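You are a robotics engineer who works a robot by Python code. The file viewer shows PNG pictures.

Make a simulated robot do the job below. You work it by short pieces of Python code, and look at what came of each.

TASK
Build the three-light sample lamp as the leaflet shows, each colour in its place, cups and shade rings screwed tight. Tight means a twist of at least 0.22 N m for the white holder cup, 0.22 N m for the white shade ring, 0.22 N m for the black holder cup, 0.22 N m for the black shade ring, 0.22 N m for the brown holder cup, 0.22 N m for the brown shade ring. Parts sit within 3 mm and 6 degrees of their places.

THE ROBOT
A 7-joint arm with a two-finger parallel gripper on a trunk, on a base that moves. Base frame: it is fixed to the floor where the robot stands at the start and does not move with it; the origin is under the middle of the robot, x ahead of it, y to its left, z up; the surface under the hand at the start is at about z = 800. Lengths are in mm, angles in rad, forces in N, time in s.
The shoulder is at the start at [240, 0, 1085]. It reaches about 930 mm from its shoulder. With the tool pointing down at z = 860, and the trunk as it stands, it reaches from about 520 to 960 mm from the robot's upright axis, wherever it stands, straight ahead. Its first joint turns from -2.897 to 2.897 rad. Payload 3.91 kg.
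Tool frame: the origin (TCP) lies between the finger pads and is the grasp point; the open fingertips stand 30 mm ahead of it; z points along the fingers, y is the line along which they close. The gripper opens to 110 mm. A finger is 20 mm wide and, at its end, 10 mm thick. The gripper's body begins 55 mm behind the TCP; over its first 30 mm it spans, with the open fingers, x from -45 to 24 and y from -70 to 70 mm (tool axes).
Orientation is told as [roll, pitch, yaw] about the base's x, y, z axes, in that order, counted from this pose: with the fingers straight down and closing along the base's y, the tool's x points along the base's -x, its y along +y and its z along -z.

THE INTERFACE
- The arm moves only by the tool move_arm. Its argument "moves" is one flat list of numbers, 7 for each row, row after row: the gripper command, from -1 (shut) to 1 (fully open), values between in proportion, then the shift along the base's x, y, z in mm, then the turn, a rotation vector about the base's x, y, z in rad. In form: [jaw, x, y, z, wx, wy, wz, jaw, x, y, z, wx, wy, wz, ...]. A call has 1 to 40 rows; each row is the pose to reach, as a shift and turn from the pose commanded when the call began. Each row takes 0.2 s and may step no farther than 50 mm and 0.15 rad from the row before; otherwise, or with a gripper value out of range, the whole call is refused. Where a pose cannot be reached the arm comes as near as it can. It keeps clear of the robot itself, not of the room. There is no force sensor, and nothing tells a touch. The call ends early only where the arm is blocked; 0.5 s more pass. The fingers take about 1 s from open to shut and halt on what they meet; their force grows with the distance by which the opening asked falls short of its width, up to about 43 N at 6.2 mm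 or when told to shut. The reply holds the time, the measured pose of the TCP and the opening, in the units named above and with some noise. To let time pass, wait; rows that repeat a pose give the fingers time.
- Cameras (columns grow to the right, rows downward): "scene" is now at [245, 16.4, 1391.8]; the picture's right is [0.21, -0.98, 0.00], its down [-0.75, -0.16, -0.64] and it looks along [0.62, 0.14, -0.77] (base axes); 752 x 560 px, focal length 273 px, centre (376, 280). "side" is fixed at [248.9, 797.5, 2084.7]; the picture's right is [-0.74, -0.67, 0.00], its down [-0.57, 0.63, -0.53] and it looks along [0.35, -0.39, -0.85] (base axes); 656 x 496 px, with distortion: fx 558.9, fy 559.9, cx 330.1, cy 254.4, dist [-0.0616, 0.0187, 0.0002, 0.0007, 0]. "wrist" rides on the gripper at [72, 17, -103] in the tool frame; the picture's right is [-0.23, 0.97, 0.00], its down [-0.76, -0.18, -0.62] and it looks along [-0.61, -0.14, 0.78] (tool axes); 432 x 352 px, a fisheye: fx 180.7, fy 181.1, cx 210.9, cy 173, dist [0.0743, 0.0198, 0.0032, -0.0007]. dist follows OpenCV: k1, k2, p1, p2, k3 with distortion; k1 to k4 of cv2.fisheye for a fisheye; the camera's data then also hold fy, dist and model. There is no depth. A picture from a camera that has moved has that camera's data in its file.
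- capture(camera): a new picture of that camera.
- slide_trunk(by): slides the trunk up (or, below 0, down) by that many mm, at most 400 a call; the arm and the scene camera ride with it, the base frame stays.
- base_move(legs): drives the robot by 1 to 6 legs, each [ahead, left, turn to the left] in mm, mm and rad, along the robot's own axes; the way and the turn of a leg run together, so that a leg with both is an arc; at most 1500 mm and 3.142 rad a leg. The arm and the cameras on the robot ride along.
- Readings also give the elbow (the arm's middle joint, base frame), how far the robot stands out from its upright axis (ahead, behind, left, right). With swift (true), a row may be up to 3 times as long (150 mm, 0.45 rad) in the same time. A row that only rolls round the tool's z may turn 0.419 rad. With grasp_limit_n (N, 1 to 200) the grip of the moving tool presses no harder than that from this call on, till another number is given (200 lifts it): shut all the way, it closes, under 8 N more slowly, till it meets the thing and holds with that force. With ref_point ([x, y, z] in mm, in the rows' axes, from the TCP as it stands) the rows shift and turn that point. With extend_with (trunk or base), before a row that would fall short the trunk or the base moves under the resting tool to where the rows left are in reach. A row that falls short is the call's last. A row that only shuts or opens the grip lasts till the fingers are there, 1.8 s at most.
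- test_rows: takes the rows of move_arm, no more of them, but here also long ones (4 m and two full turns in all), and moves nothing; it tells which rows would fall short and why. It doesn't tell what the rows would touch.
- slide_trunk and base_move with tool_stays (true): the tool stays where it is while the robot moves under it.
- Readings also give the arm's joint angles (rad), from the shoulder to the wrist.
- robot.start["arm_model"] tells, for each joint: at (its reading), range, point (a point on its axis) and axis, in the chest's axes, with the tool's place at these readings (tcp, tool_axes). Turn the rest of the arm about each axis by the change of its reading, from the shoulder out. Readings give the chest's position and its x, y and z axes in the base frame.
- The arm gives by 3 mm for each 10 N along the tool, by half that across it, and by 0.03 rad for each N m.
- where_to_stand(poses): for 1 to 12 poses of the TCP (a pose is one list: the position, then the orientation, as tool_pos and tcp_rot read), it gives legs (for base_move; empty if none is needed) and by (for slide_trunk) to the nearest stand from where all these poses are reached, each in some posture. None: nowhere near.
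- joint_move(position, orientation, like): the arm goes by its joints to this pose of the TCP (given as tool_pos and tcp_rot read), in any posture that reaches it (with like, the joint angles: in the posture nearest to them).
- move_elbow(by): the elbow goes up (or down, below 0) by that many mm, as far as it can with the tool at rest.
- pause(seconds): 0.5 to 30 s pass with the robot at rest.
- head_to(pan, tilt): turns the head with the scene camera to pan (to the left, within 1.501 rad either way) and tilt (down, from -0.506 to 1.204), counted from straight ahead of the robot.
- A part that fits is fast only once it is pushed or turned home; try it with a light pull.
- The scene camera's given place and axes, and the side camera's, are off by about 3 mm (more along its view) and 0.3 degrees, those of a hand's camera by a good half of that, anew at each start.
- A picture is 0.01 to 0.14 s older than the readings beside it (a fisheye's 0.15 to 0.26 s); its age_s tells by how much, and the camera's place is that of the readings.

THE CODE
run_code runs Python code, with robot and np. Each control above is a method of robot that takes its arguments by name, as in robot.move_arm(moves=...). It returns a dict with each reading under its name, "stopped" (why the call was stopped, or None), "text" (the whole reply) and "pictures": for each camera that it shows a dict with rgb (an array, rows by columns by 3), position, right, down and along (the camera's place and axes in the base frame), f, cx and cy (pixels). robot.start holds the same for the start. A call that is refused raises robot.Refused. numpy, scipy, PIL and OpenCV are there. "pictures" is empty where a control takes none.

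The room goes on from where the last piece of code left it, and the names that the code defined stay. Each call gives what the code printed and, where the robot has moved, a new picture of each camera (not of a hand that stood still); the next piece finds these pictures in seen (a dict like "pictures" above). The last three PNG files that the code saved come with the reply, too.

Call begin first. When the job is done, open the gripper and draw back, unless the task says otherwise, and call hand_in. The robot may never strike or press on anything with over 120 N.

Request:
begin()

```text
The code runs in /workdir/runs/start0.
clock: 0.0
tool_pos: [515.3, 32.3, 1118.3]
tcp_rot: [0.001, 0.0, 0.001]
width: 109.9
joint angles: [1.131, 1.862, -0.913, 2.278, -0.902, 1.834, -1.805]
elbow: [407.6, -294.9, 1209.8]
trunk travel left (down, up): [-600.0, 82.0]
robot x, y, heading: [-2.6, 0.6, 0.004]
stands out: [560.0, 340.0, 340.0, 359.0]
chest position: [139.3, -0.2, 1084.4]
chest axes: [[1.0, 0.0, 0.0], [0.0, 1.0, 0.0], [0.0, 0.0, 1.0]]
head pan, tilt: [0.216, 0.876]
at 0 s; pictures: scene, wrist, side
```

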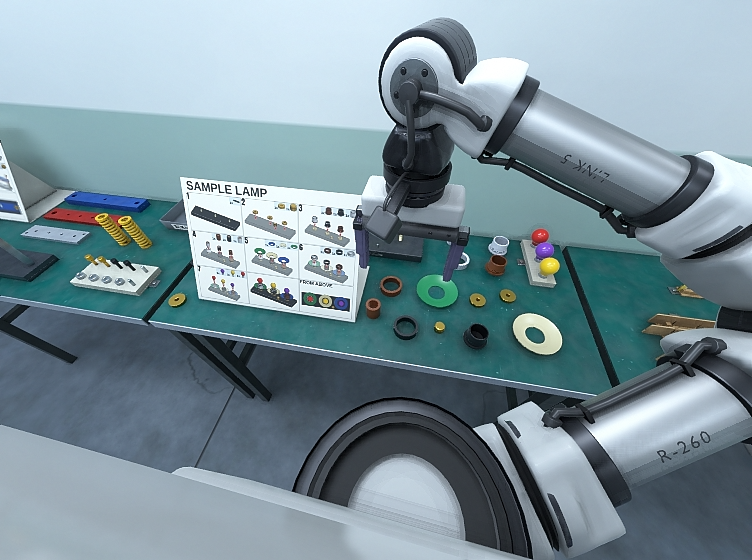

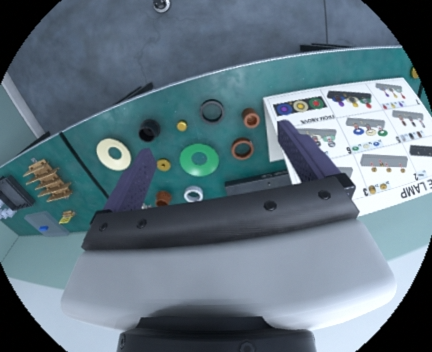

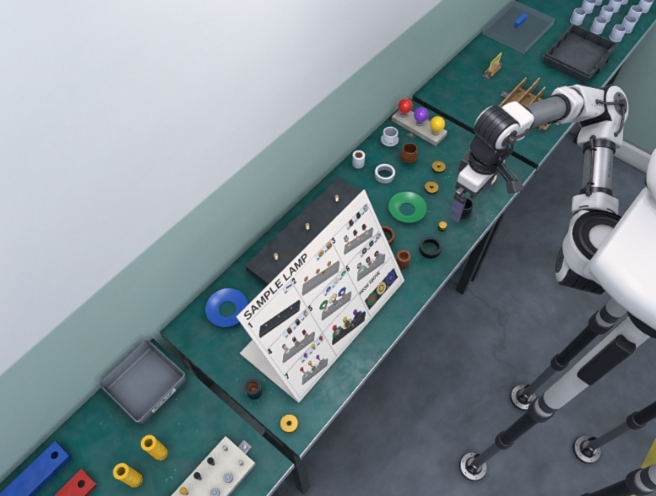

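```python
import numpy as np, cv2
from PIL import Image
s=robot.start
print(s.keys())
for k,v in s.items():
    if k not in('pictures','text'): print(k,v)
for c,p in s['pictures'].items():
    print(c,{k:v for k,v in p.items() if k!='rgb'})
def crop(p,x0,y0,x1,y1,sc,name):
    im=p['rgb'] if isinstance(p,dict) else p
    c=Image.fromarray(im[y0:y1,x0:x1]).resize((int((x1-x0)*sc),int((y1-y0)*sc)),Image.LANCZOS)
    c.save(name)
crop(s['pictures']['scene'],170,170,380,330,6,'a.png')
crop(s['pictures']['scene'],340,200,600,380,5,'b.png')
crop(s['pictures']['side'],190,80,520,440,3.5,'c.png')
```

```text
dict_keys(['stopped', 'text', 'clock', 'tool_pos', 'tcp_rot', 'width', 'joint angles', 'elbow', 'trunk travel left (down, up)', 'robot x, y, heading', 'stands out', 'chest position', 'chest axes', 'head pan, tilt', 'pictures', 'arm_model'])
stopped None
clock 0.0
tool_pos [515.3, 32.3, 1118.3]
tcp_rot [0.001, 0.0, 0.001]
width 109.9
joint angles [1.131, 1.862, -0.913, 2.278, -0.902, 1.834, -1.805]
elbow [407.6, -294.9, 1209.8]
trunk travel left (down, up) [-600.0, 82.0]
robot x, y, heading [-2.6, 0.6, 0.004]
stands out [560.0, 340.0, 340.0, 359.0]
chest position [139.3, -0.2, 1084.4]
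chest axes [[1.0, 0.0, 0.0], [0.0, 1.0, 0.0], [0.0, 0.0, 1.0]]
head pan, tilt [0.216, 0.876]
arm_model {'at': [1.13132, 1.86227, -0.91193, 2.27696, -0.90164, 1.83364, -1.8038], 'range': [[-2.86234, 2.86234], [-1.15192, 2.16421], [-2.56563, 2.56563], [0.03491, 2.56563], [-2.86234, 2.86234], [-2.00713, 2.00713], [-3.00197, 3.00197]], 'point': [[100.0, 0.0, 100.0], [100.0, 0.0, 0.0], [144.0, -93.6, 31.0], [269.3, -294.6, 124.1], [320.6, -198.3, 175.2], [375.3, 31.7, 238.8], [375.3, 31.7, 168.8]], 'axis': [[0.0, 0.0, -1.0], [-0.905, -0.4255, 0.0], [0.4075, -0.8668, 0.2873], [-0.6506, -0.0548, 0.7574], [0.2231, 0.9396, 0.2597], [-0.9729, 0.2311, -0.0001], [0.0001, -0.0001, -1.0]], 'slides': [False, False, False, False, False, False, False], 'tcp': [375.3, 31.7, 33.8], 'tool_axes': [[-1.0, 0.0001, -0.0001], [0.0001, 1.0, -0.0001], [0.0001, -0.0001, -1.0]]}
scene {'position': array([ 245. ,   16.4, 1391.8]), 'right': array([ 0.214 , -0.9768,  0.    ]), 'down': array([-0.751 , -0.1645, -0.6395]), 'along': array([ 0.6247,  0.1368, -0.7688]), 'f': 273.2, 'cx': 376.0, 'cy': 280.0, 'age_s': 0.039}
wrist {'position': array([ 442.5,   47.7, 1222.2]), 'right': array([ 2.263e-01,  9.740e-01, -9.000e-04]), 'down': array([ 0.7618, -0.1765,  0.6233]), 'along': array([ 0.6069, -0.1417, -0.782 ]), 'f': 180.7, 'cx': 210.9, 'cy': 173.0, 'fy': 181.1, 'dist': array([ 0.0743,  0.0198,  0.0032, -0.0007]), 'model': 'fisheye', 'age_s': 0.179}
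side {'position': array([ 248.9,  797.5, 2084.7]), 'right': array([-0.7445, -0.6676,  0.    ]), 'down': array([-0.568 ,  0.6333, -0.5257]), 'along': array([ 0.351 , -0.3913, -0.8507]), 'f': 558.9, 'cx': 330.1, 'cy': 254.4, 'fy': 559.9, 'dist': array([-0.0616,  0.0187,  0.0002,  0.0007,  0.    ]), 'model': 'radial', 'age_s': 0.045}
at 0 s; pictures: a.png, b.png, c.png
```

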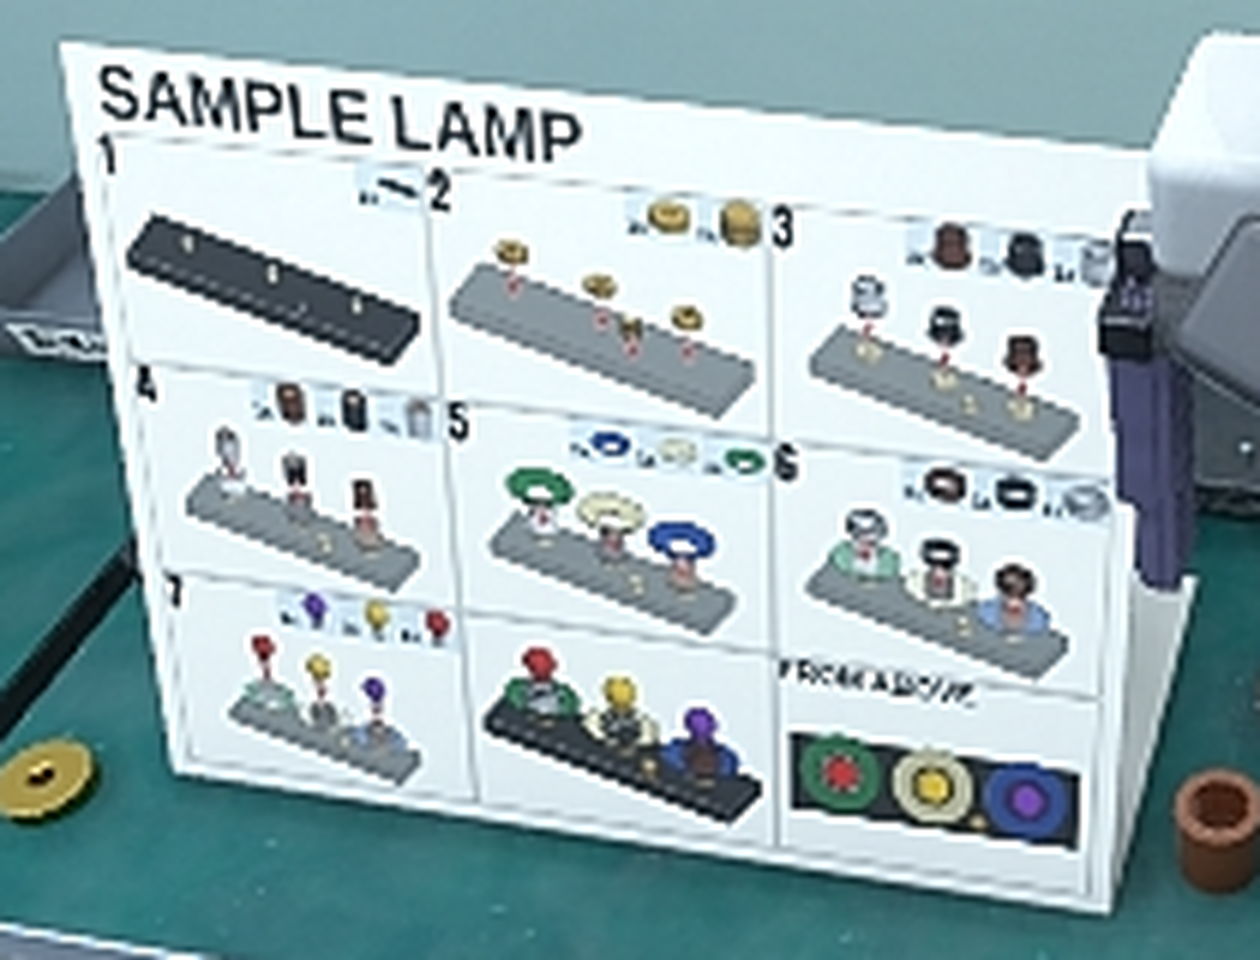

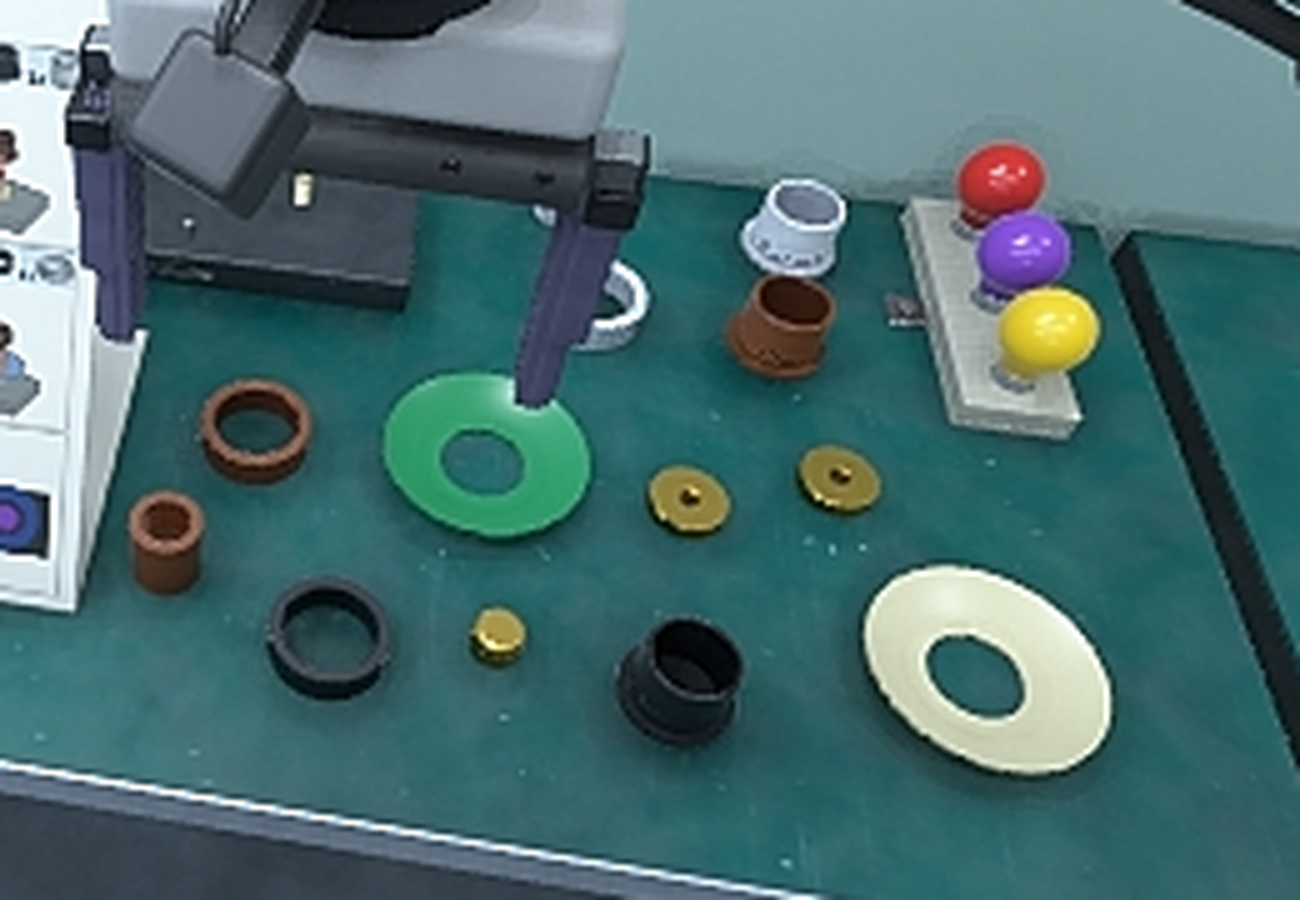

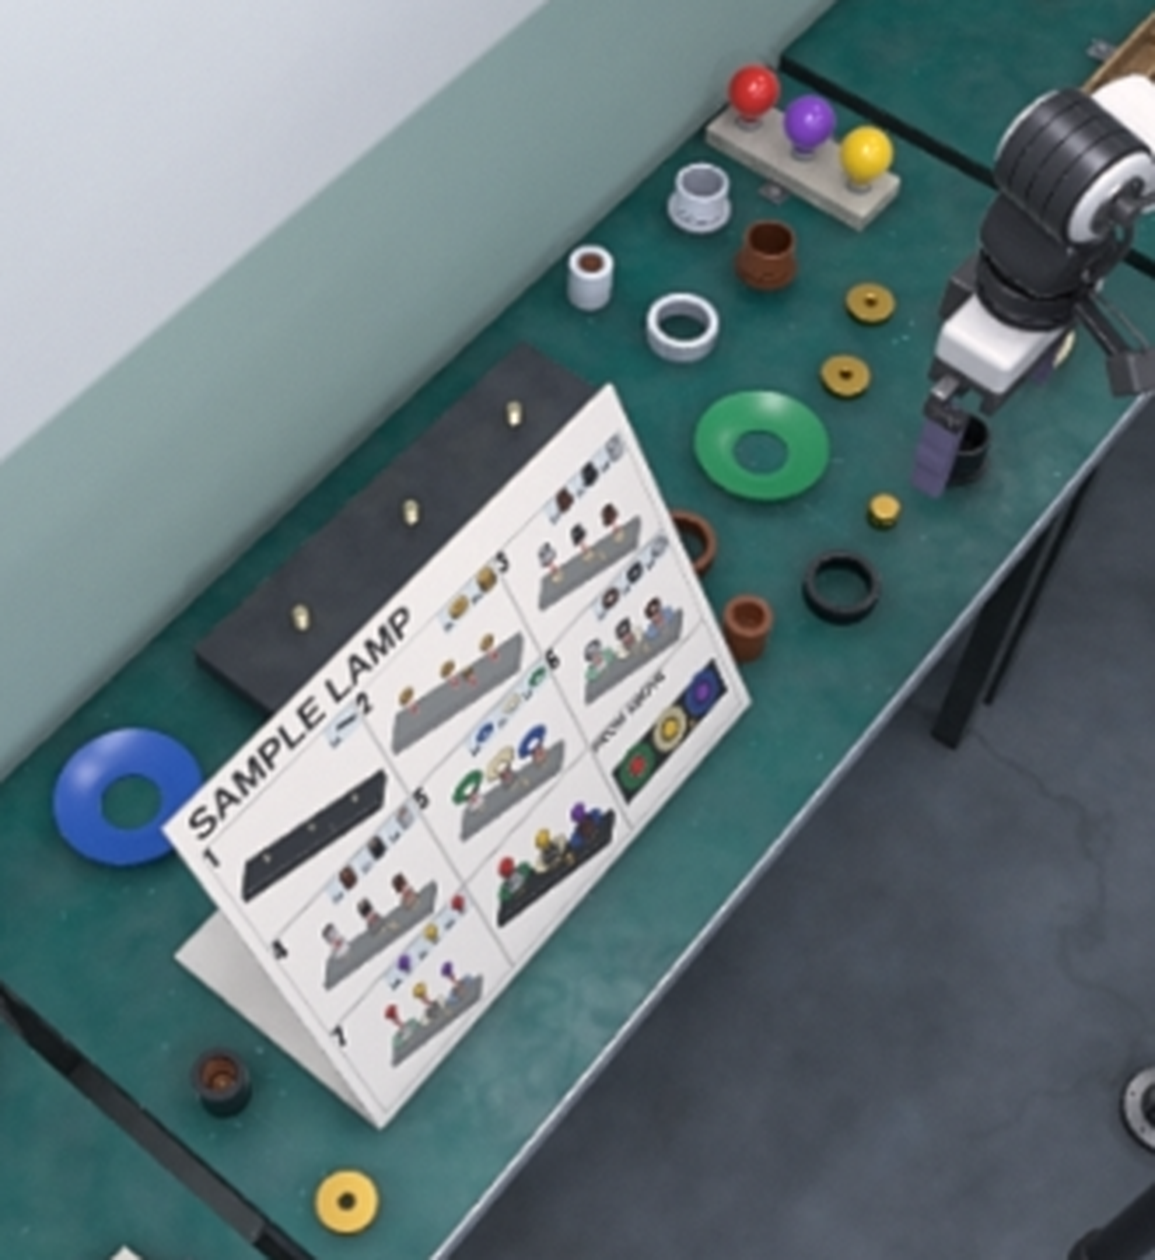

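```python
from scipy.spatial.transform import Rotation as Rot
from scipy.optimize import least_squares
np.set_printoptions(precision=3,suppress=True,linewidth=160)
def camR(p): return np.array([p['right'],p['down'],p['along']],float)
def Kmat(p): return np.array([[p['f'],0,p['cx']],[0,p.get('fy',p['f']),p['cy']],[0,0,1.]])
def ray(p,u,v):
    m=p.get('model')
    pt=np.array([[[u,v]]],float)
    if m=='fisheye':
        xd=(u-p['cx'])/p['f']; yd=(v-p['cy'])/p['fy']; td=np.hypot(xd,yd); k=p['dist']; t=td
        for _ in range(30):
            f=t*(1+k[0]*t**2+k[1]*t**4+k[2]*t**6+k[3]*t**8)-td
            t-=f/(1+3*k[0]*t**2+5*k[1]*t**4+7*k[2]*t**6+9*k[3]*t**8)
        d=np.array([np.sin(t)*xd/max(td,1e-9),np.sin(t)*yd/max(td,1e-9),np.cos(t)])
    elif m=='radial':
        x=cv2.undistortPoints(pt,Kmat(p),np.array(p['dist'],float))[0,0]; d=np.array([x[0],x[1],1])
    else: d=np.array([(u-p['cx'])/p['f'],(v-p['cy'])/p['f'],1])
    d=camR(p).T@d
    return np.array(p['position'],float),d/np.linalg.norm(d)
def onz(p,u,v,z):
    o,d=ray(p,u,v); return o+d*(z-o[2])/d[2]
def proj(p,P):
    P=np.asarray(P,float); c=(P-p['position'])@camR(p).T; m=p.get('model')
    x,y,z=c[...,0],c[...,1],c[...,2]
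    if m=='fisheye':
        r=np.hypot(x,y); t=np.arctan2(r,z); k=p['dist']; td=t*(1+k[0]*t**2+k[1]*t**4+k[2]*t**6+k[3]*t**8)
        r=np.maximum(r,1e-9)
        return np.stack([p['f']*td*x/r+p['cx'],p['fy']*td*y/r+p['cy']],-1)
    x=x/z;y=y/z
    if m=='radial':
        k1,k2,p1,p2,k3=p['dist']; r2=x*x+y*y; f=1+k1*r2+k2*r2**2+k3*r2**3
        x,y=x*f+2*p1*x*y+p2*(r2+2*x*x),y*f+p1*(r2+2*y*y)+2*p2*x*y
    return np.stack([p['f']*x+p['cx'],p.get('fy',p['f'])*y+p['cy']],-1)
def tri(obs):
    A=np.zeros((3,3));b=np.zeros(3);rs=[]
    for p,u,v in obs:
        o,d=ray(p,u,v); M=np.eye(3)-np.outer(d,d);A+=M;b+=M@o;rs.append((o,M))
    X=np.linalg.solve(A,b)
    return X,[round(float(np.linalg.norm(M@(X-o))),1) for o,M in rs]
S0=s['pictures']['scene'];D0=s['pictures']['side'];W0=s['pictures']['wrist']
def sa(x,y):return (S0,170+x/6-.5,170+y/6-.5)
def sb(x,y):return (S0,340+x/5-.5,200+y/5-.5)
def dc(x,y):return (D0,190+x/3.5-.5,80+y/3.5-.5)
for n,o in dict(lfTL=[sa(60,42),dc(163,828)],lfBL=[sa(175,773),dc(381,1128)],lfBR=[sa(1110,912),dc(750,703)],
  ros1=[sb(690,497),dc(846,374)],ros2=[sb(840,476),dc(871,300)],ros3=[sa(42,776),dc(347,1200)],knob=[sb(498,630),dc(884,508)],
  green=[sb(482,461),dc(763,450)],blkring=[sb(329,630),dc(841,582)],brins=[sb(166,520),dc(748,613)],
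  wcup=[sb(806,204),dc(702,182)],brcup=[sb(793,298),dc(770,240)],red=[sb(1001,181),dc(754,91)],pur=[sb(1023,251),dc(809,121)],yel=[sb(1048,331),dc(866,153)],
  stud3=[sb(303,176),dc(514,405)]).items(): print(n,*tri(o))
for n,(x,y,z) in dict(lfTR=(610,383,1080),lfback=(175,957,800),blue=(131,800,800),blkins=(220,1072,840),stud1=(301,609,840),stud2=(411,504,840),baseL=(196,655,820),baseR=(523,343,820),edge1=(440,1250,800),edge2=(1140,400,800),wall1=(0,780,800),wall2=(700,130,800)).items():
    print(n,onz(*dc(x,y),z))
```

```text
lfTL [ 708.017  565.961 1071.412] [2.4, 2.4]
lfBL [559.121 559.394 811.752] [2.8, 2.8]
lfBR [577.605 142.799 810.433] [1.0, 1.0]
ros1 [ 708.183 -152.575  815.728] [1.0, 1.0]
ros2 [ 739.267 -230.279  816.216] [1.7, 1.7]
ros3 [541.959 609.266 817.304] [2.3, 2.3]
knob [603.735 -59.865 821.77 ] [1.1, 1.1]
green [711.901 -45.994 812.951] [1.8, 1.8]
blkring [587.247  18.717 821.615] [1.7, 1.7]
brins [614.68  104.245 849.085] [2.2, 2.2]
wcup [ 913.191 -213.421  850.032] [1.4, 1.4]
brcup [ 828.682 -199.264  851.952] [0.4, 0.4]
red [ 940.671 -319.588  863.705] [1.0, 1.0]
pur [ 882.415 -322.745  863.127] [1.2, 1.2]
yel [ 823.561 -326.783  860.966] [1.2, 1.2]
stud3 [870.281  78.627 854.493] [2.0, 2.0]
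lfTR [ 723.239  153.679 1080.   ]
lfback [755.193 564.93  800.   ]
blue [867.921 502.692 800.   ]
blkins [659.085 607.62  840.   ]
stud1 [870.924 318.502 840.   ]
stud2 [874.888 193.728 840.   ]
baseL [911.097 392.365 820.   ]
baseR [926.97    3.109 820.   ]
edge1 [481.207 589.114 800.   ]
edge2 [ 515.597 -308.366  800.   ]
wall1 [951.996 556.52  800.   ]
wall2 [ 983.11  -305.824  800.   ]
at 0 s; pictures: none, as the robot has not moved
```

```python
R0=np.diag([-1.,1,-1])
def rpy2R(r): return Rot.from_euler('xyz',r).as_matrix()@R0
def R2rpy(R): return Rot.from_matrix(R@R0).as_euler('xyz')
def Rz(a): return Rot.from_rotvec([0,0,a]).as_matrix()
def Ry(a): return Rot.from_rotvec([0,a,0]).as_matrix()
def Rx(a): return Rot.from_rotvec([a,0,0]).as_matrix()
class St: pass
st=St(); st.p=np.array(s['tool_pos']); st.R=rpy2R(s['tcp_rot']); st.jaw=1.0; st.last=s
AM=s['arm_model']
def fk(q,r=None):
    r=r or st.last
    T=np.eye(4); pts=[]
    for i in range(7):
        a=np.array(AM['axis'][i]);a/=np.linalg.norm(a);p=np.array(AM['point'][i])
        pts.append((T@np.r_[p,1])[:3])
        Ri=Rot.from_rotvec(a*(q[i]-AM['at'][i])).as_matrix();Ti=np.eye(4);Ti[:3,:3]=Ri;Ti[:3,3]=p-Ri@p
        T=T@Ti
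    pts.append((T@np.r_[AM['tcp'],1])[:3])
    C=np.array(r['chest axes']).T;c=np.array(r['chest position'])
    return np.array(pts)@C.T+c, C@T[:3,:3]@np.array(AM['tool_axes']).T
def show(r=None):
    r=r or st.last
    print('t',r['clock'],'pos',r['tool_pos'],'rot',r['tcp_rot'],'w',r['width'],'q',r['joint angles'],'elb',r['elbow'],'stop',r['stopped'])
def w2j(w): return float(np.clip(w/55.-1,-1,1))
def sync(r):
    st.last=r; st.p=np.array(r['tool_pos'],float); st.R=rpy2R(r['tcp_rot'])
print(fk(s['joint angles']))
r=robot.slide_trunk(by=80); sync(r); show(); print(r['text'])
r=robot.move_arm(moves=[1,0,-40,0,0,0,0, 1,10,-80,0,0,0,0, 1,30,-120,0,0,0,0]); print(r['text']); print(r.keys(), r['pictures'].keys()); sync(r)
```

```text
(array([[ 239.3  ,   -0.2  , 1184.4  ],
       [ 239.3  ,   -0.2  , 1084.4  ],
       [ 283.334,  -93.793, 1115.372],
       [ 408.733, -294.774, 1208.38 ],
       [ 460.006, -198.389, 1259.346],
       [ 514.585,   31.71 , 1322.692],
       [ 514.533,   31.619, 1252.692],
       [ 514.435,   31.444, 1117.693]]), array([[-1.   , -0.002, -0.001],
       [-0.002,  1.   , -0.001],
       [ 0.001, -0.001, -1.   ]]))
t 1.5 pos [515.3, 32.0, 1197.7] rot [0.001, 0.0, 0.001] w 109.9 q [1.133, 1.862, -0.913, 2.278, -0.901, 1.833, -1.805] elb [409.3, -294.0, 1286.9] stop None
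clock: 1.5
tool_pos: [515.3, 32.0, 1197.7]
tcp_rot: [0.001, 0.0, 0.001]
width: 109.9
joint angles: [1.133, 1.862, -0.913, 2.278, -0.901, 1.833, -1.805]
elbow: [409.3, -294.0, 1286.9]
trunk travel left (down, up): [-680.0, 2.0]
robot x, y, heading: [-2.6, 0.6, 0.004]
stands out: [560.0, 340.0, 340.0, 359.0]
chest position: [140.2, 0.4, 1164.3]
chest axes: [[1.0, 0.0, -0.0002], [0.0, 1.0, 0.0], [0.0002, 0.0, 1.0]]
head pan, tilt: [0.216, 0.876]
clock: 2.6
tool_pos: [545.7, -88.9, 1199.3]
tcp_rot: [0.003, 0.0, 0.001]
width: 109.9
joint angles: [1.468, 1.869, -0.991, 2.169, -0.976, 1.84, -2.265]
elbow: [303.2, -332.8, 1286.1]
joints allow a turn about the tool's z of: [0.349, -0.698]
trunk travel left (down, up): [-680.0, 2.0]
robot x, y, heading: [-2.6, 0.7, 0.004]
stands out: [597.0, 340.0, 340.0, 407.0]
chest position: [140.0, 0.6, 1164.7]
chest axes: [[1.0, 0.0001, 0.0], [-0.0001, 1.0, -0.0002], [0.0, 0.0002, 1.0]]
head pan, tilt: [0.216, 0.876]
dict_keys(['stopped', 'text', 'clock', 'tool_pos', 'tcp_rot', 'width', 'joint angles', 'elbow', "joints allow a turn about the tool's z of", 'trunk travel left (down, up)', 'robot x, y, heading', 'stands out', 'chest position', 'chest axes', 'head pan, tilt', 'pictures']) dict_keys([])
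at 3 s; pictures: scene, wrist, side
```

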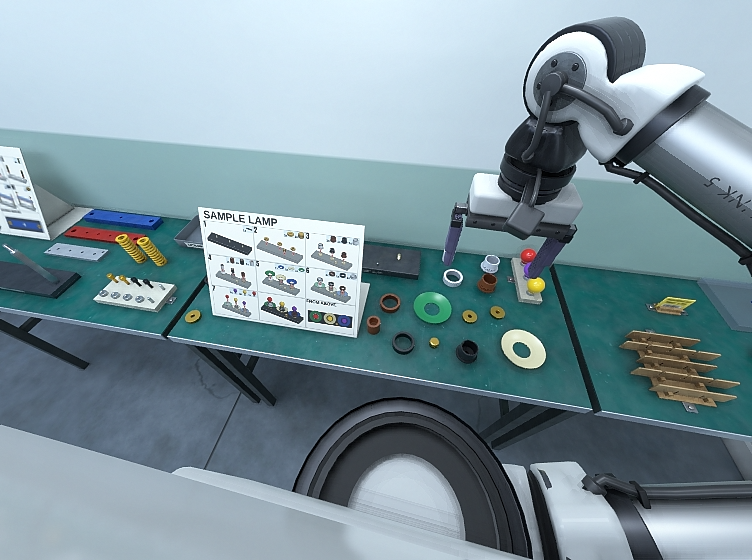

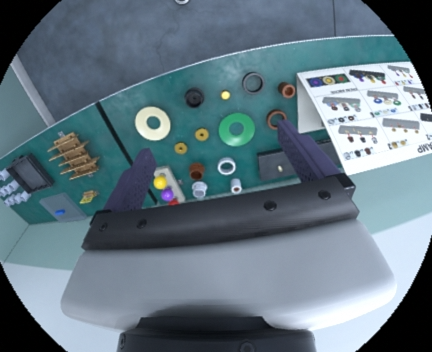

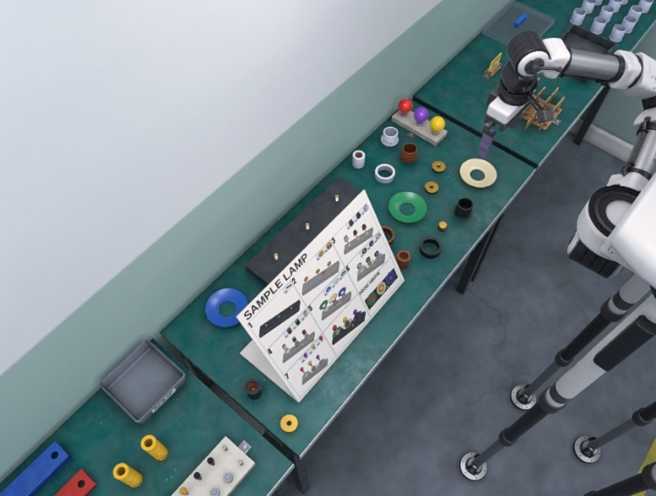

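```python
def rows_to(wps,step=40.,rstep=0.12,p0=None,Rs=None):
    # wps: list of (p,R,jaw)
    p0=st.p if p0 is None else p0; Rs=st.R if Rs is None else Rs
    rows=[];pc,Rc=p0,Rs
    for p,R,j in wps:
        p=np.array(p,float); rv=Rot.from_matrix(R@Rc.T).as_rotvec()
        n=max(1,int(np.ceil(max(np.linalg.norm(p-pc)/step,np.linalg.norm(rv)/rstep)-1e-9)))
        for i in range(1,n+1):
            rows.append((pc+(p-pc)*i/n,Rot.from_rotvec(rv*i/n).as_matrix()@Rc,j))
        pc,Rc=p,R
    return rows
def flat(rows,p0,Rs):
    out=[]
    for p,R,j in rows: out+=[float(j),*map(float,p-p0),*map(float,Rot.from_matrix(R@Rs.T).as_rotvec())]
    return out
class Short(Exception): pass
def run_rows(rows,chunk=40,**kw):
    for i in range(0,len(rows),chunk):
        ch=rows[i:i+chunk]
        r=robot.move_arm(moves=flat(ch,st.p,st.R),**kw)
        st.last=r; st.p,st.R,st.jaw=ch[-1][0].copy(),ch[-1][1].copy(),ch[-1][2]
        if r['stopped']:
            print(r['text']); sync(r); raise Short(r['stopped'])
    return r
def go(p=None,R=None,jaw=None,step=40.,rstep=0.12,hold=0,**kw):
    p=st.p if p is None else np.array(p,float); R=st.R if R is None else R; jaw=st.jaw if jaw is None else jaw
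    rows=rows_to([(p,R,jaw)],step,rstep); rows+=[rows[-1]]*hold
    return run_rows(rows,**kw)
def test(wps):
    rows=rows_to(wps,1e4,1.0)
    r=robot.test_rows(moves=flat(rows,st.p,st.R)); return r['text']
def cap(c):
    r=robot.capture(camera=c); return r['pictures'][c]
def Rd(yaw,tilt=0.): return Rz(yaw)@Ry(-tilt)@R0
LF_BL=np.array([559,559,810.]);LF_BR=np.array([578,143,810.]);LF_TL=np.array([708,566,1072.]);LF_TR=LF_TL+LF_BR-LF_BL
lu=(LF_BR-LF_BL);lv=(LF_TL-LF_BL);ln=np.cross(lu,lv);ln/=np.linalg.norm(ln);print(ln)
CAMT=np.array([72,17,-103.])
Rv=Rd(0,0.65)
def lfpose(a,b,d): return LF_BL+a*lu+b*lv+d*ln-Rv@CAMT
for ab in[(.8,.7),(.5,.7),(.2,.7),(.2,.3),(.8,.3)]:
    print(lfpose(*ab,200),(lfpose(*ab,200)-LF_BL)@ln)
print(test([(np.array([560,200,1150]),Rv,1),(lfpose(.8,.7,200),Rv,1),(lfpose(.2,.7,200),Rv,1),(lfpose(.2,.3,200),Rv,1),(lfpose(.8,.3,200),Rv,1)]))
```

```text
[-0.868 -0.04   0.495]
[ 624.528  206.17  1053.929] 77.790811387004
[ 618.828  330.97  1053.929] 77.79081138700406
[ 613.128  455.77  1053.929] 77.79081138700408
[553.528 452.97  949.129] 77.79081138700403
[564.928 203.37  949.129] 77.79081138700396
every row is in reach
at 3 s; pictures: scene, wrist, side
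```

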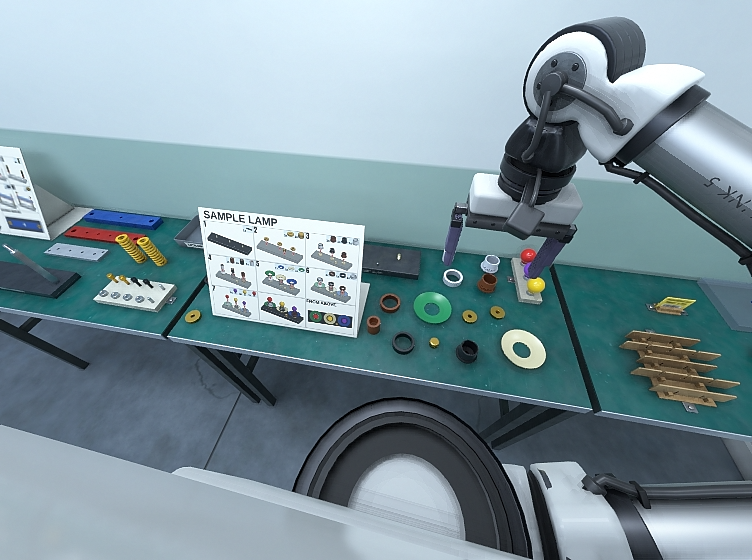

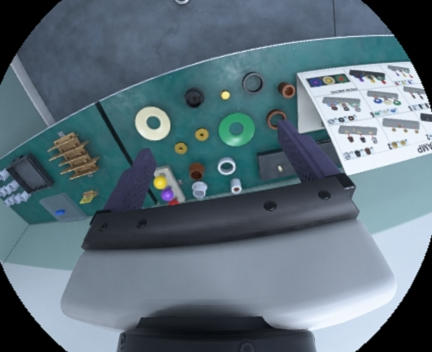

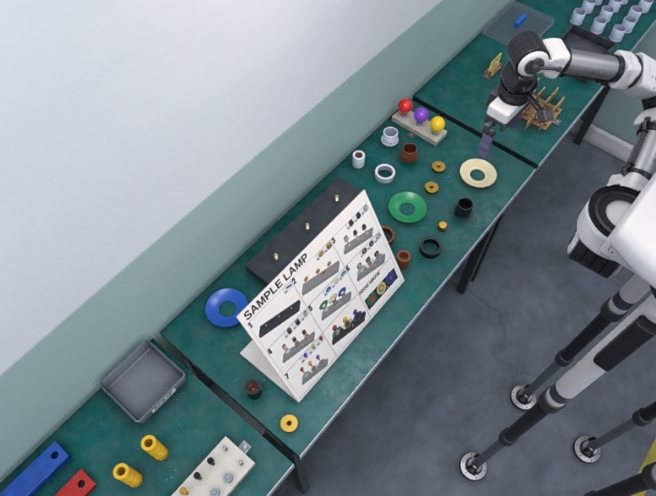

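```python
def rect(p,O,U,V,w,h):
    a,b=np.meshgrid((np.arange(w)+.5)/w,(np.arange(h)+.5)/h)
    P=O+a[...,None]*U+b[...,None]*V
    uv=proj(p,P).astype(np.float32)
    return cv2.remap(p['rgb'],uv[...,0],uv[...,1],cv2.INTER_CUBIC)
def capavg(c,n=3):
    ps=[cap(c) for _ in range(n)]
    p=dict(ps[-1]); p['rgb']=np.clip(np.mean([x['rgb'].astype(float) for x in ps],0)+.5,0,255).astype(np.uint8)
    for k in('position','right','down','along'): p[k]=np.mean([x[k] for x in ps],0)
    return p
go([560,200,1150],Rv); show()
go(lfpose(.83,.72,200),hold=2); show()
LP={}
LP['a']=capavg('wrist')
def lfrect(p,a0,a1,b0,b1,sc=4):
    return rect(p,LF_BL+a0*lu+b1*lv,(a1-a0)*lu,-(b1-b0)*lv,int((a1-a0)*417*sc),int((b1-b0)*300*sc))
Image.fromarray(lfrect(LP['a'],.3,1.02,.25,1.0)).save('a.png')
```

```text
t 4.7 pos [559.5, 202.7, 1150.0] rot [-0.008, -0.651, 0.0] w 109.9 q [0.564, 1.997, -1.192, 2.423, -1.625, 1.71, -1.239] elb [530.5, -145.1, 1324.7] stop None
t 6.1 pos [630.1, 196.9, 1060.1] rot [-0.005, -0.65, 0.003] w 109.9 q [0.579, 1.88, -1.506, 2.372, -1.943, 1.555, -1.302] elb [542.3, -157.3, 1278.9] stop None
at 6 s; pictures: scene, wrist, side, a.png
```

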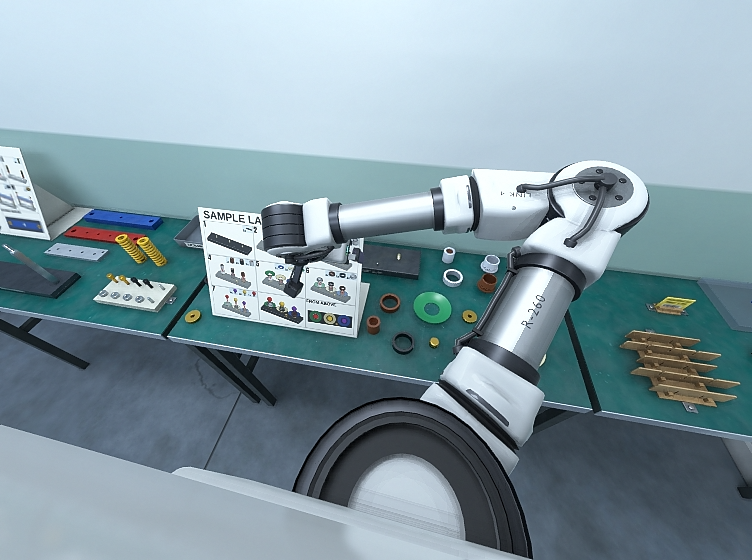

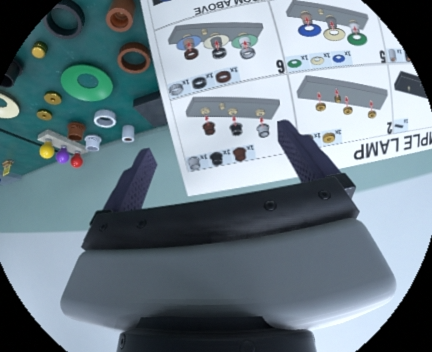

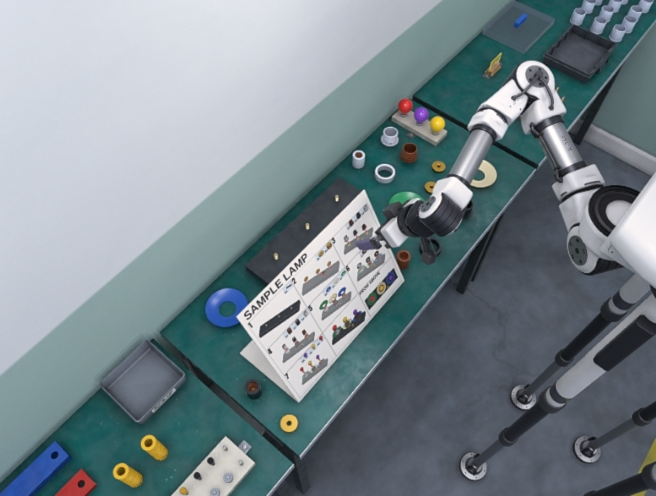

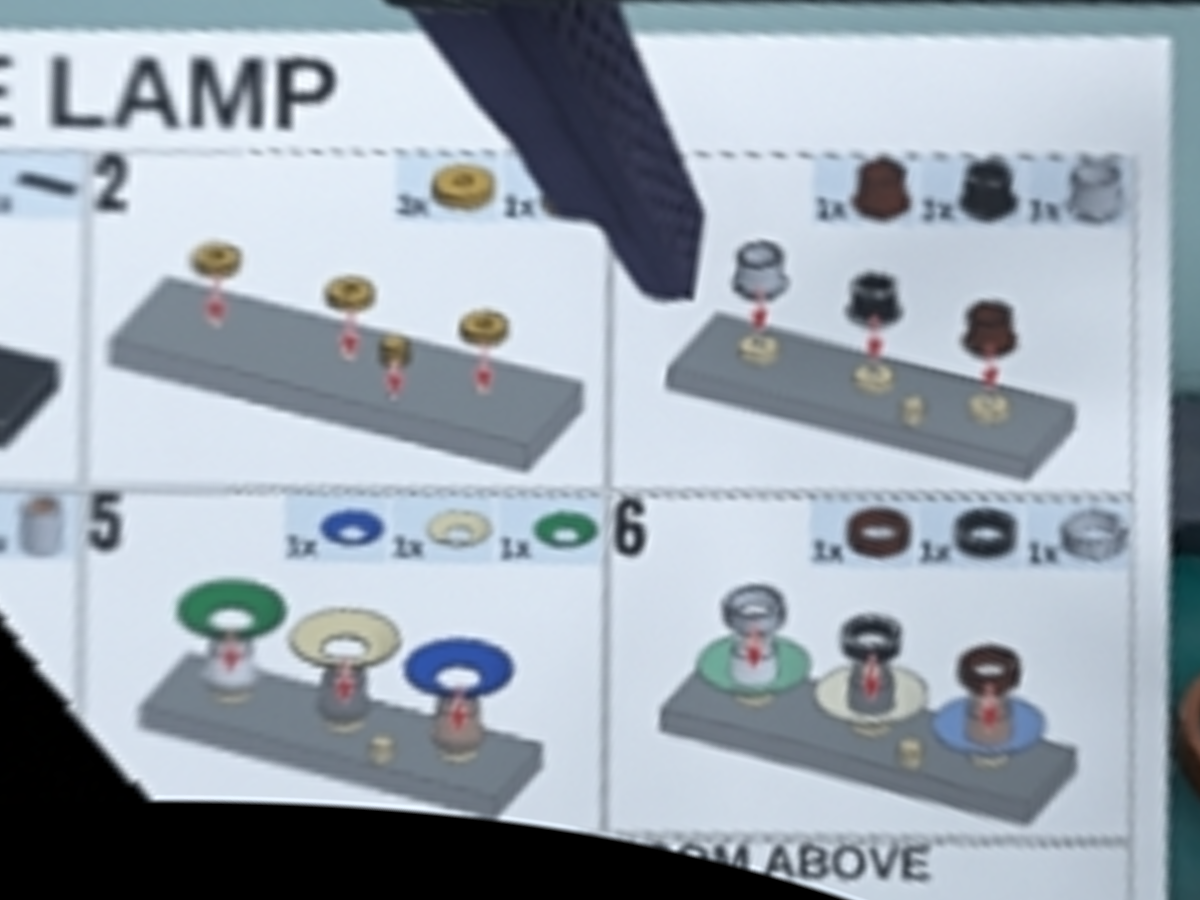

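```python
go(lfpose(.25,.68,190),hold=2); show()
LP['b']=capavg('wrist')
Image.fromarray(lfrect(LP['b'],0,.7,.25,1.0)).save('a.png')
go(lfpose(.27,.3,190),hold=2); show()
LP['c']=capavg('wrist')
Image.fromarray(lfrect(LP['c'],0,.7,0,.65)).save('b.png')
go(lfpose(.68,.3,190),hold=2); show()
LP['d']=capavg('wrist')
Image.fromarray(lfrect(LP['d'],.3,1,0,.65)).save('c.png')
```

```text
t 8.0 pos [621.0, 436.2, 1044.9] rot [-0.005, -0.65, 0.002] w 109.9 q [-0.155, 1.829, -1.676, 1.778, -1.948, 1.649, -1.216] elb [577.4, 85.6, 1255.6] stop None
t 9.2 pos [564.5, 423.2, 944.3] rot [-0.003, -0.65, 0.003] w 109.9 q [-0.206, 1.707, -1.82, 1.915, -2.077, 1.646, -0.988] elb [583.0, 108.3, 1206.7] stop None
t 11.0 pos [572.4, 253.9, 944.5] rot [-0.003, -0.65, 0.003] w 109.9 q [0.25, 1.782, -1.854, 2.377, -2.173, 1.593, -0.942] elb [592.1, -53.9, 1231.9] stop None
at 11 s; pictures: scene, wrist, side, a.png, b.png, c.png
```

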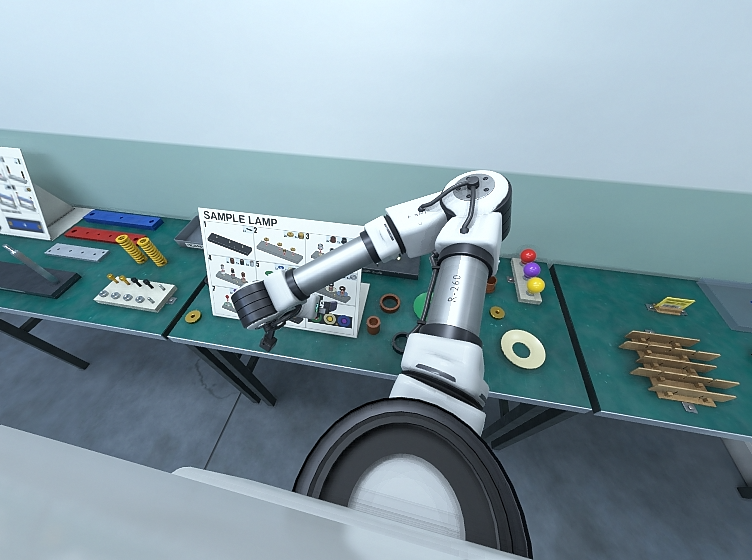

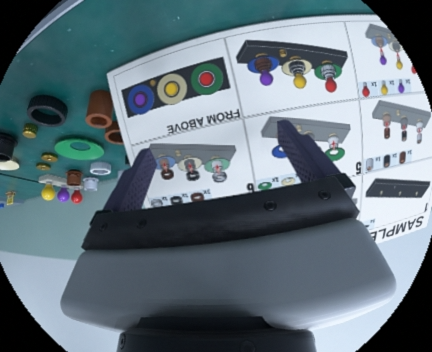

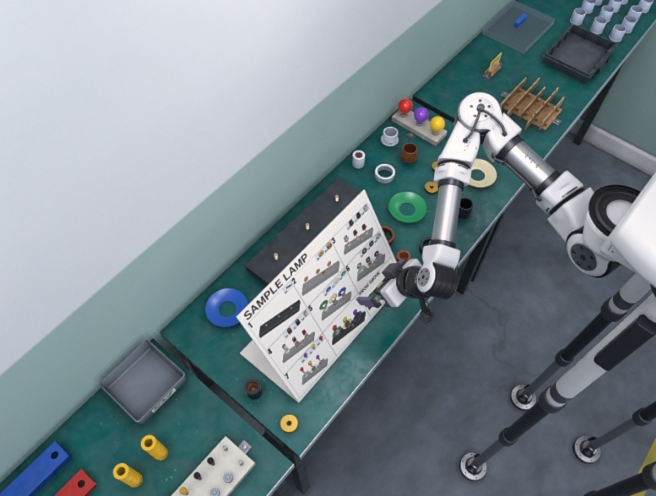

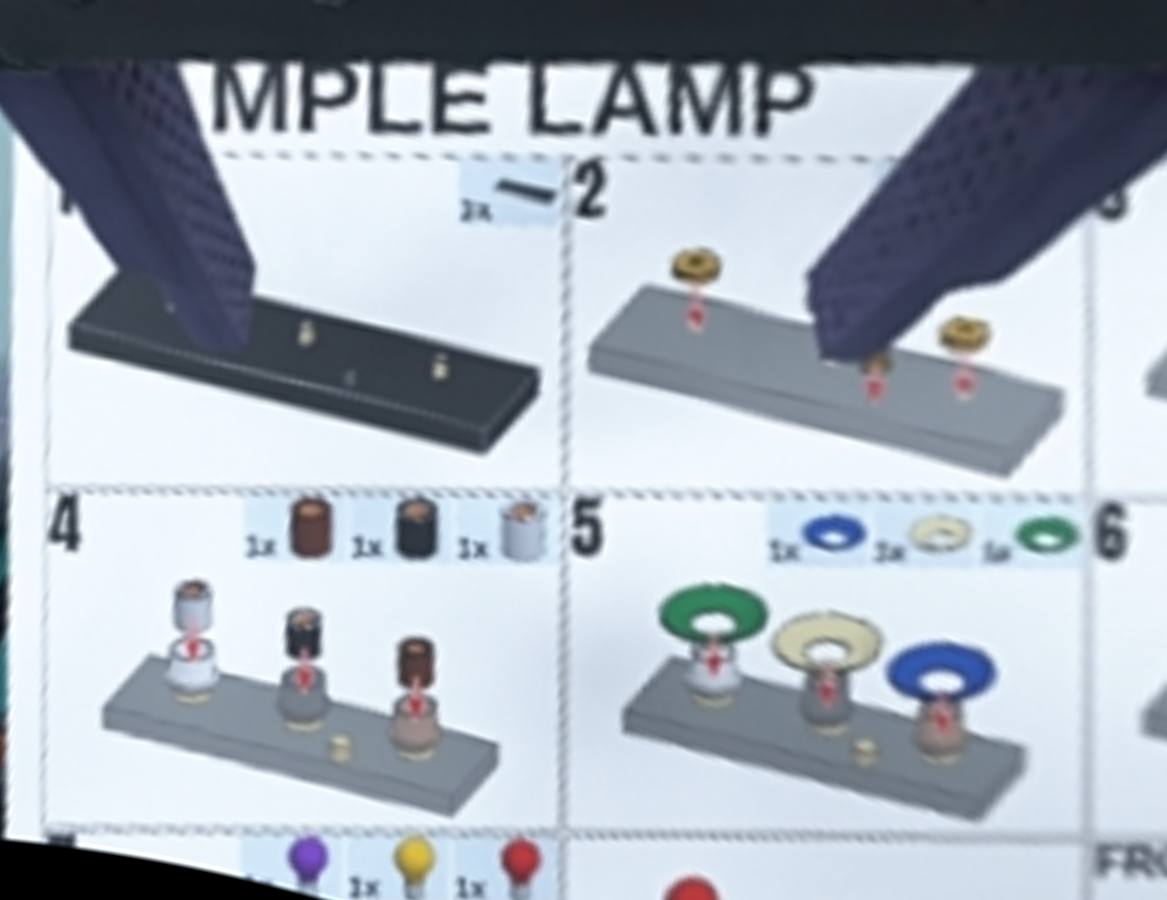

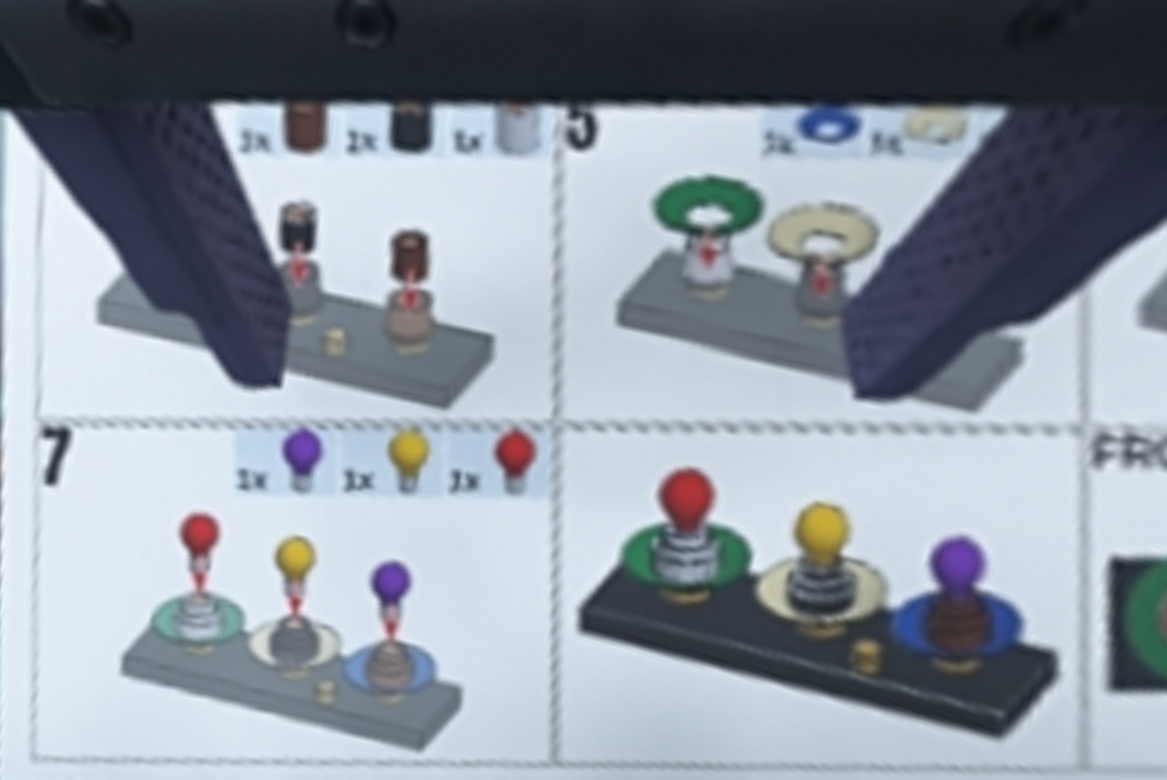

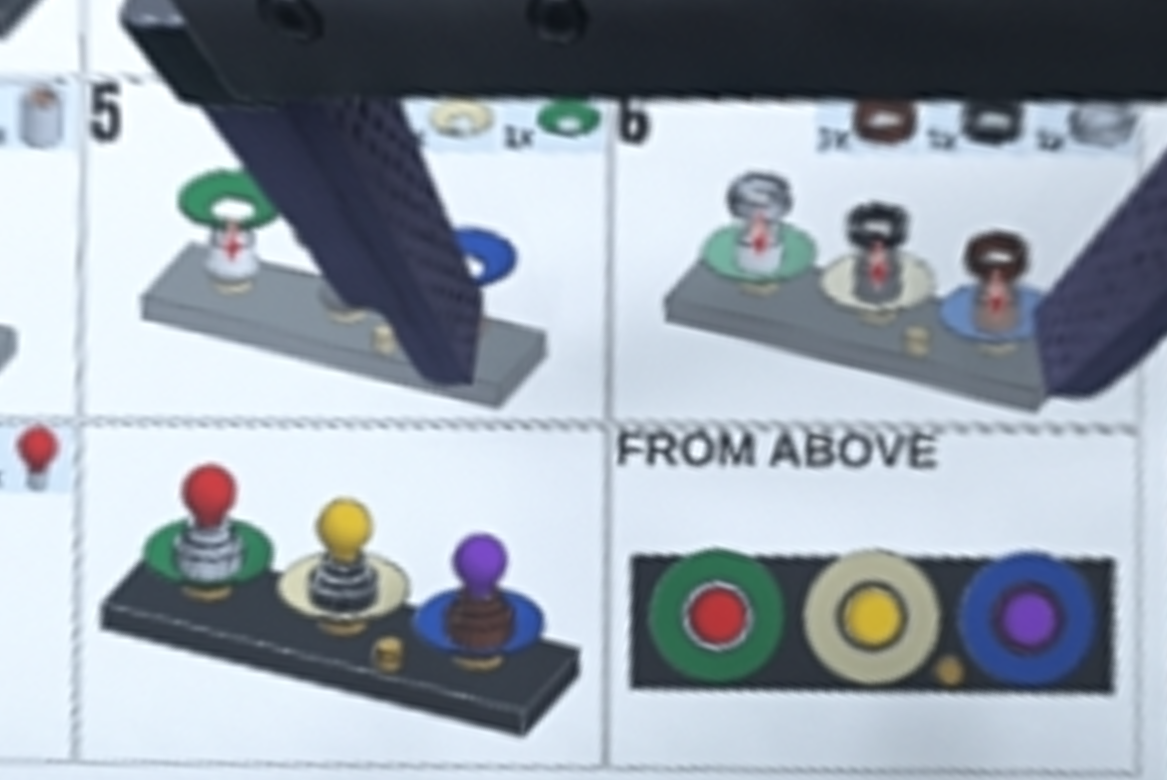

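```python
go([530,200,1000]); go([560,0,1020],Rd(0)); show()
r=robot.base_move(legs=[[90,-60,0]]); sync(r); print(r['text'])
go([660,-90,960],Rd(0),hold=2); show()
V={}
V['a']=capavg('wrist')
def topview(p,xc,yc,half,z=808,sc=4):
    n=int(2*half*sc)
    return rect(p,np.array([xc+half,yc+half,z]),np.array([0,-2.*half,0]),np.array([-2.*half,0,0]),n,n)
crop(V['a'],40,0,400,240,3.5,'a.png')
```

```text
t 12.7 pos [542.2, 200.4, 989.5] rot [-0.009, -0.61, -0.001] w 109.9 q [0.428, 1.861, -1.693, 2.562, -2.019, 1.607, -0.962] elb [568.3, -110.4, 1262.4] stop None
clock: 14.3
tool_pos: [630.0, 140.9, 990.6]
tcp_rot: [-0.009, -0.61, -0.002]
width: 109.9
joint angles: [0.426, 1.861, -1.693, 2.56, -2.019, 1.607, -0.962]
elbow: [662.5, -170.8, 1265.2]
trunk travel left (down, up): [-681.0, 1.0]
robot x, y, heading: [88.5, -57.0, -0.0]
stands out: [641.0, 340.0, 340.0, 340.0]
chest position: [228.8, -59.2, 1166.4]
chest axes: [[1.0, -0.002, 0.0004], [0.002, 1.0, -0.0002], [-0.0004, 0.0002, 1.0]]
head pan, tilt: [0.216, 0.876]
t 14.9 pos [634.7, 135.8, 989.9] rot [-0.014, -0.592, 0.002] w 109.9 q [0.449, 1.861, -1.688, 2.557, -2.005, 1.593, -0.984] elb [656.6, -176.3, 1265.4] stop None
at 15 s; pictures: scene, wrist, side, a.png
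```

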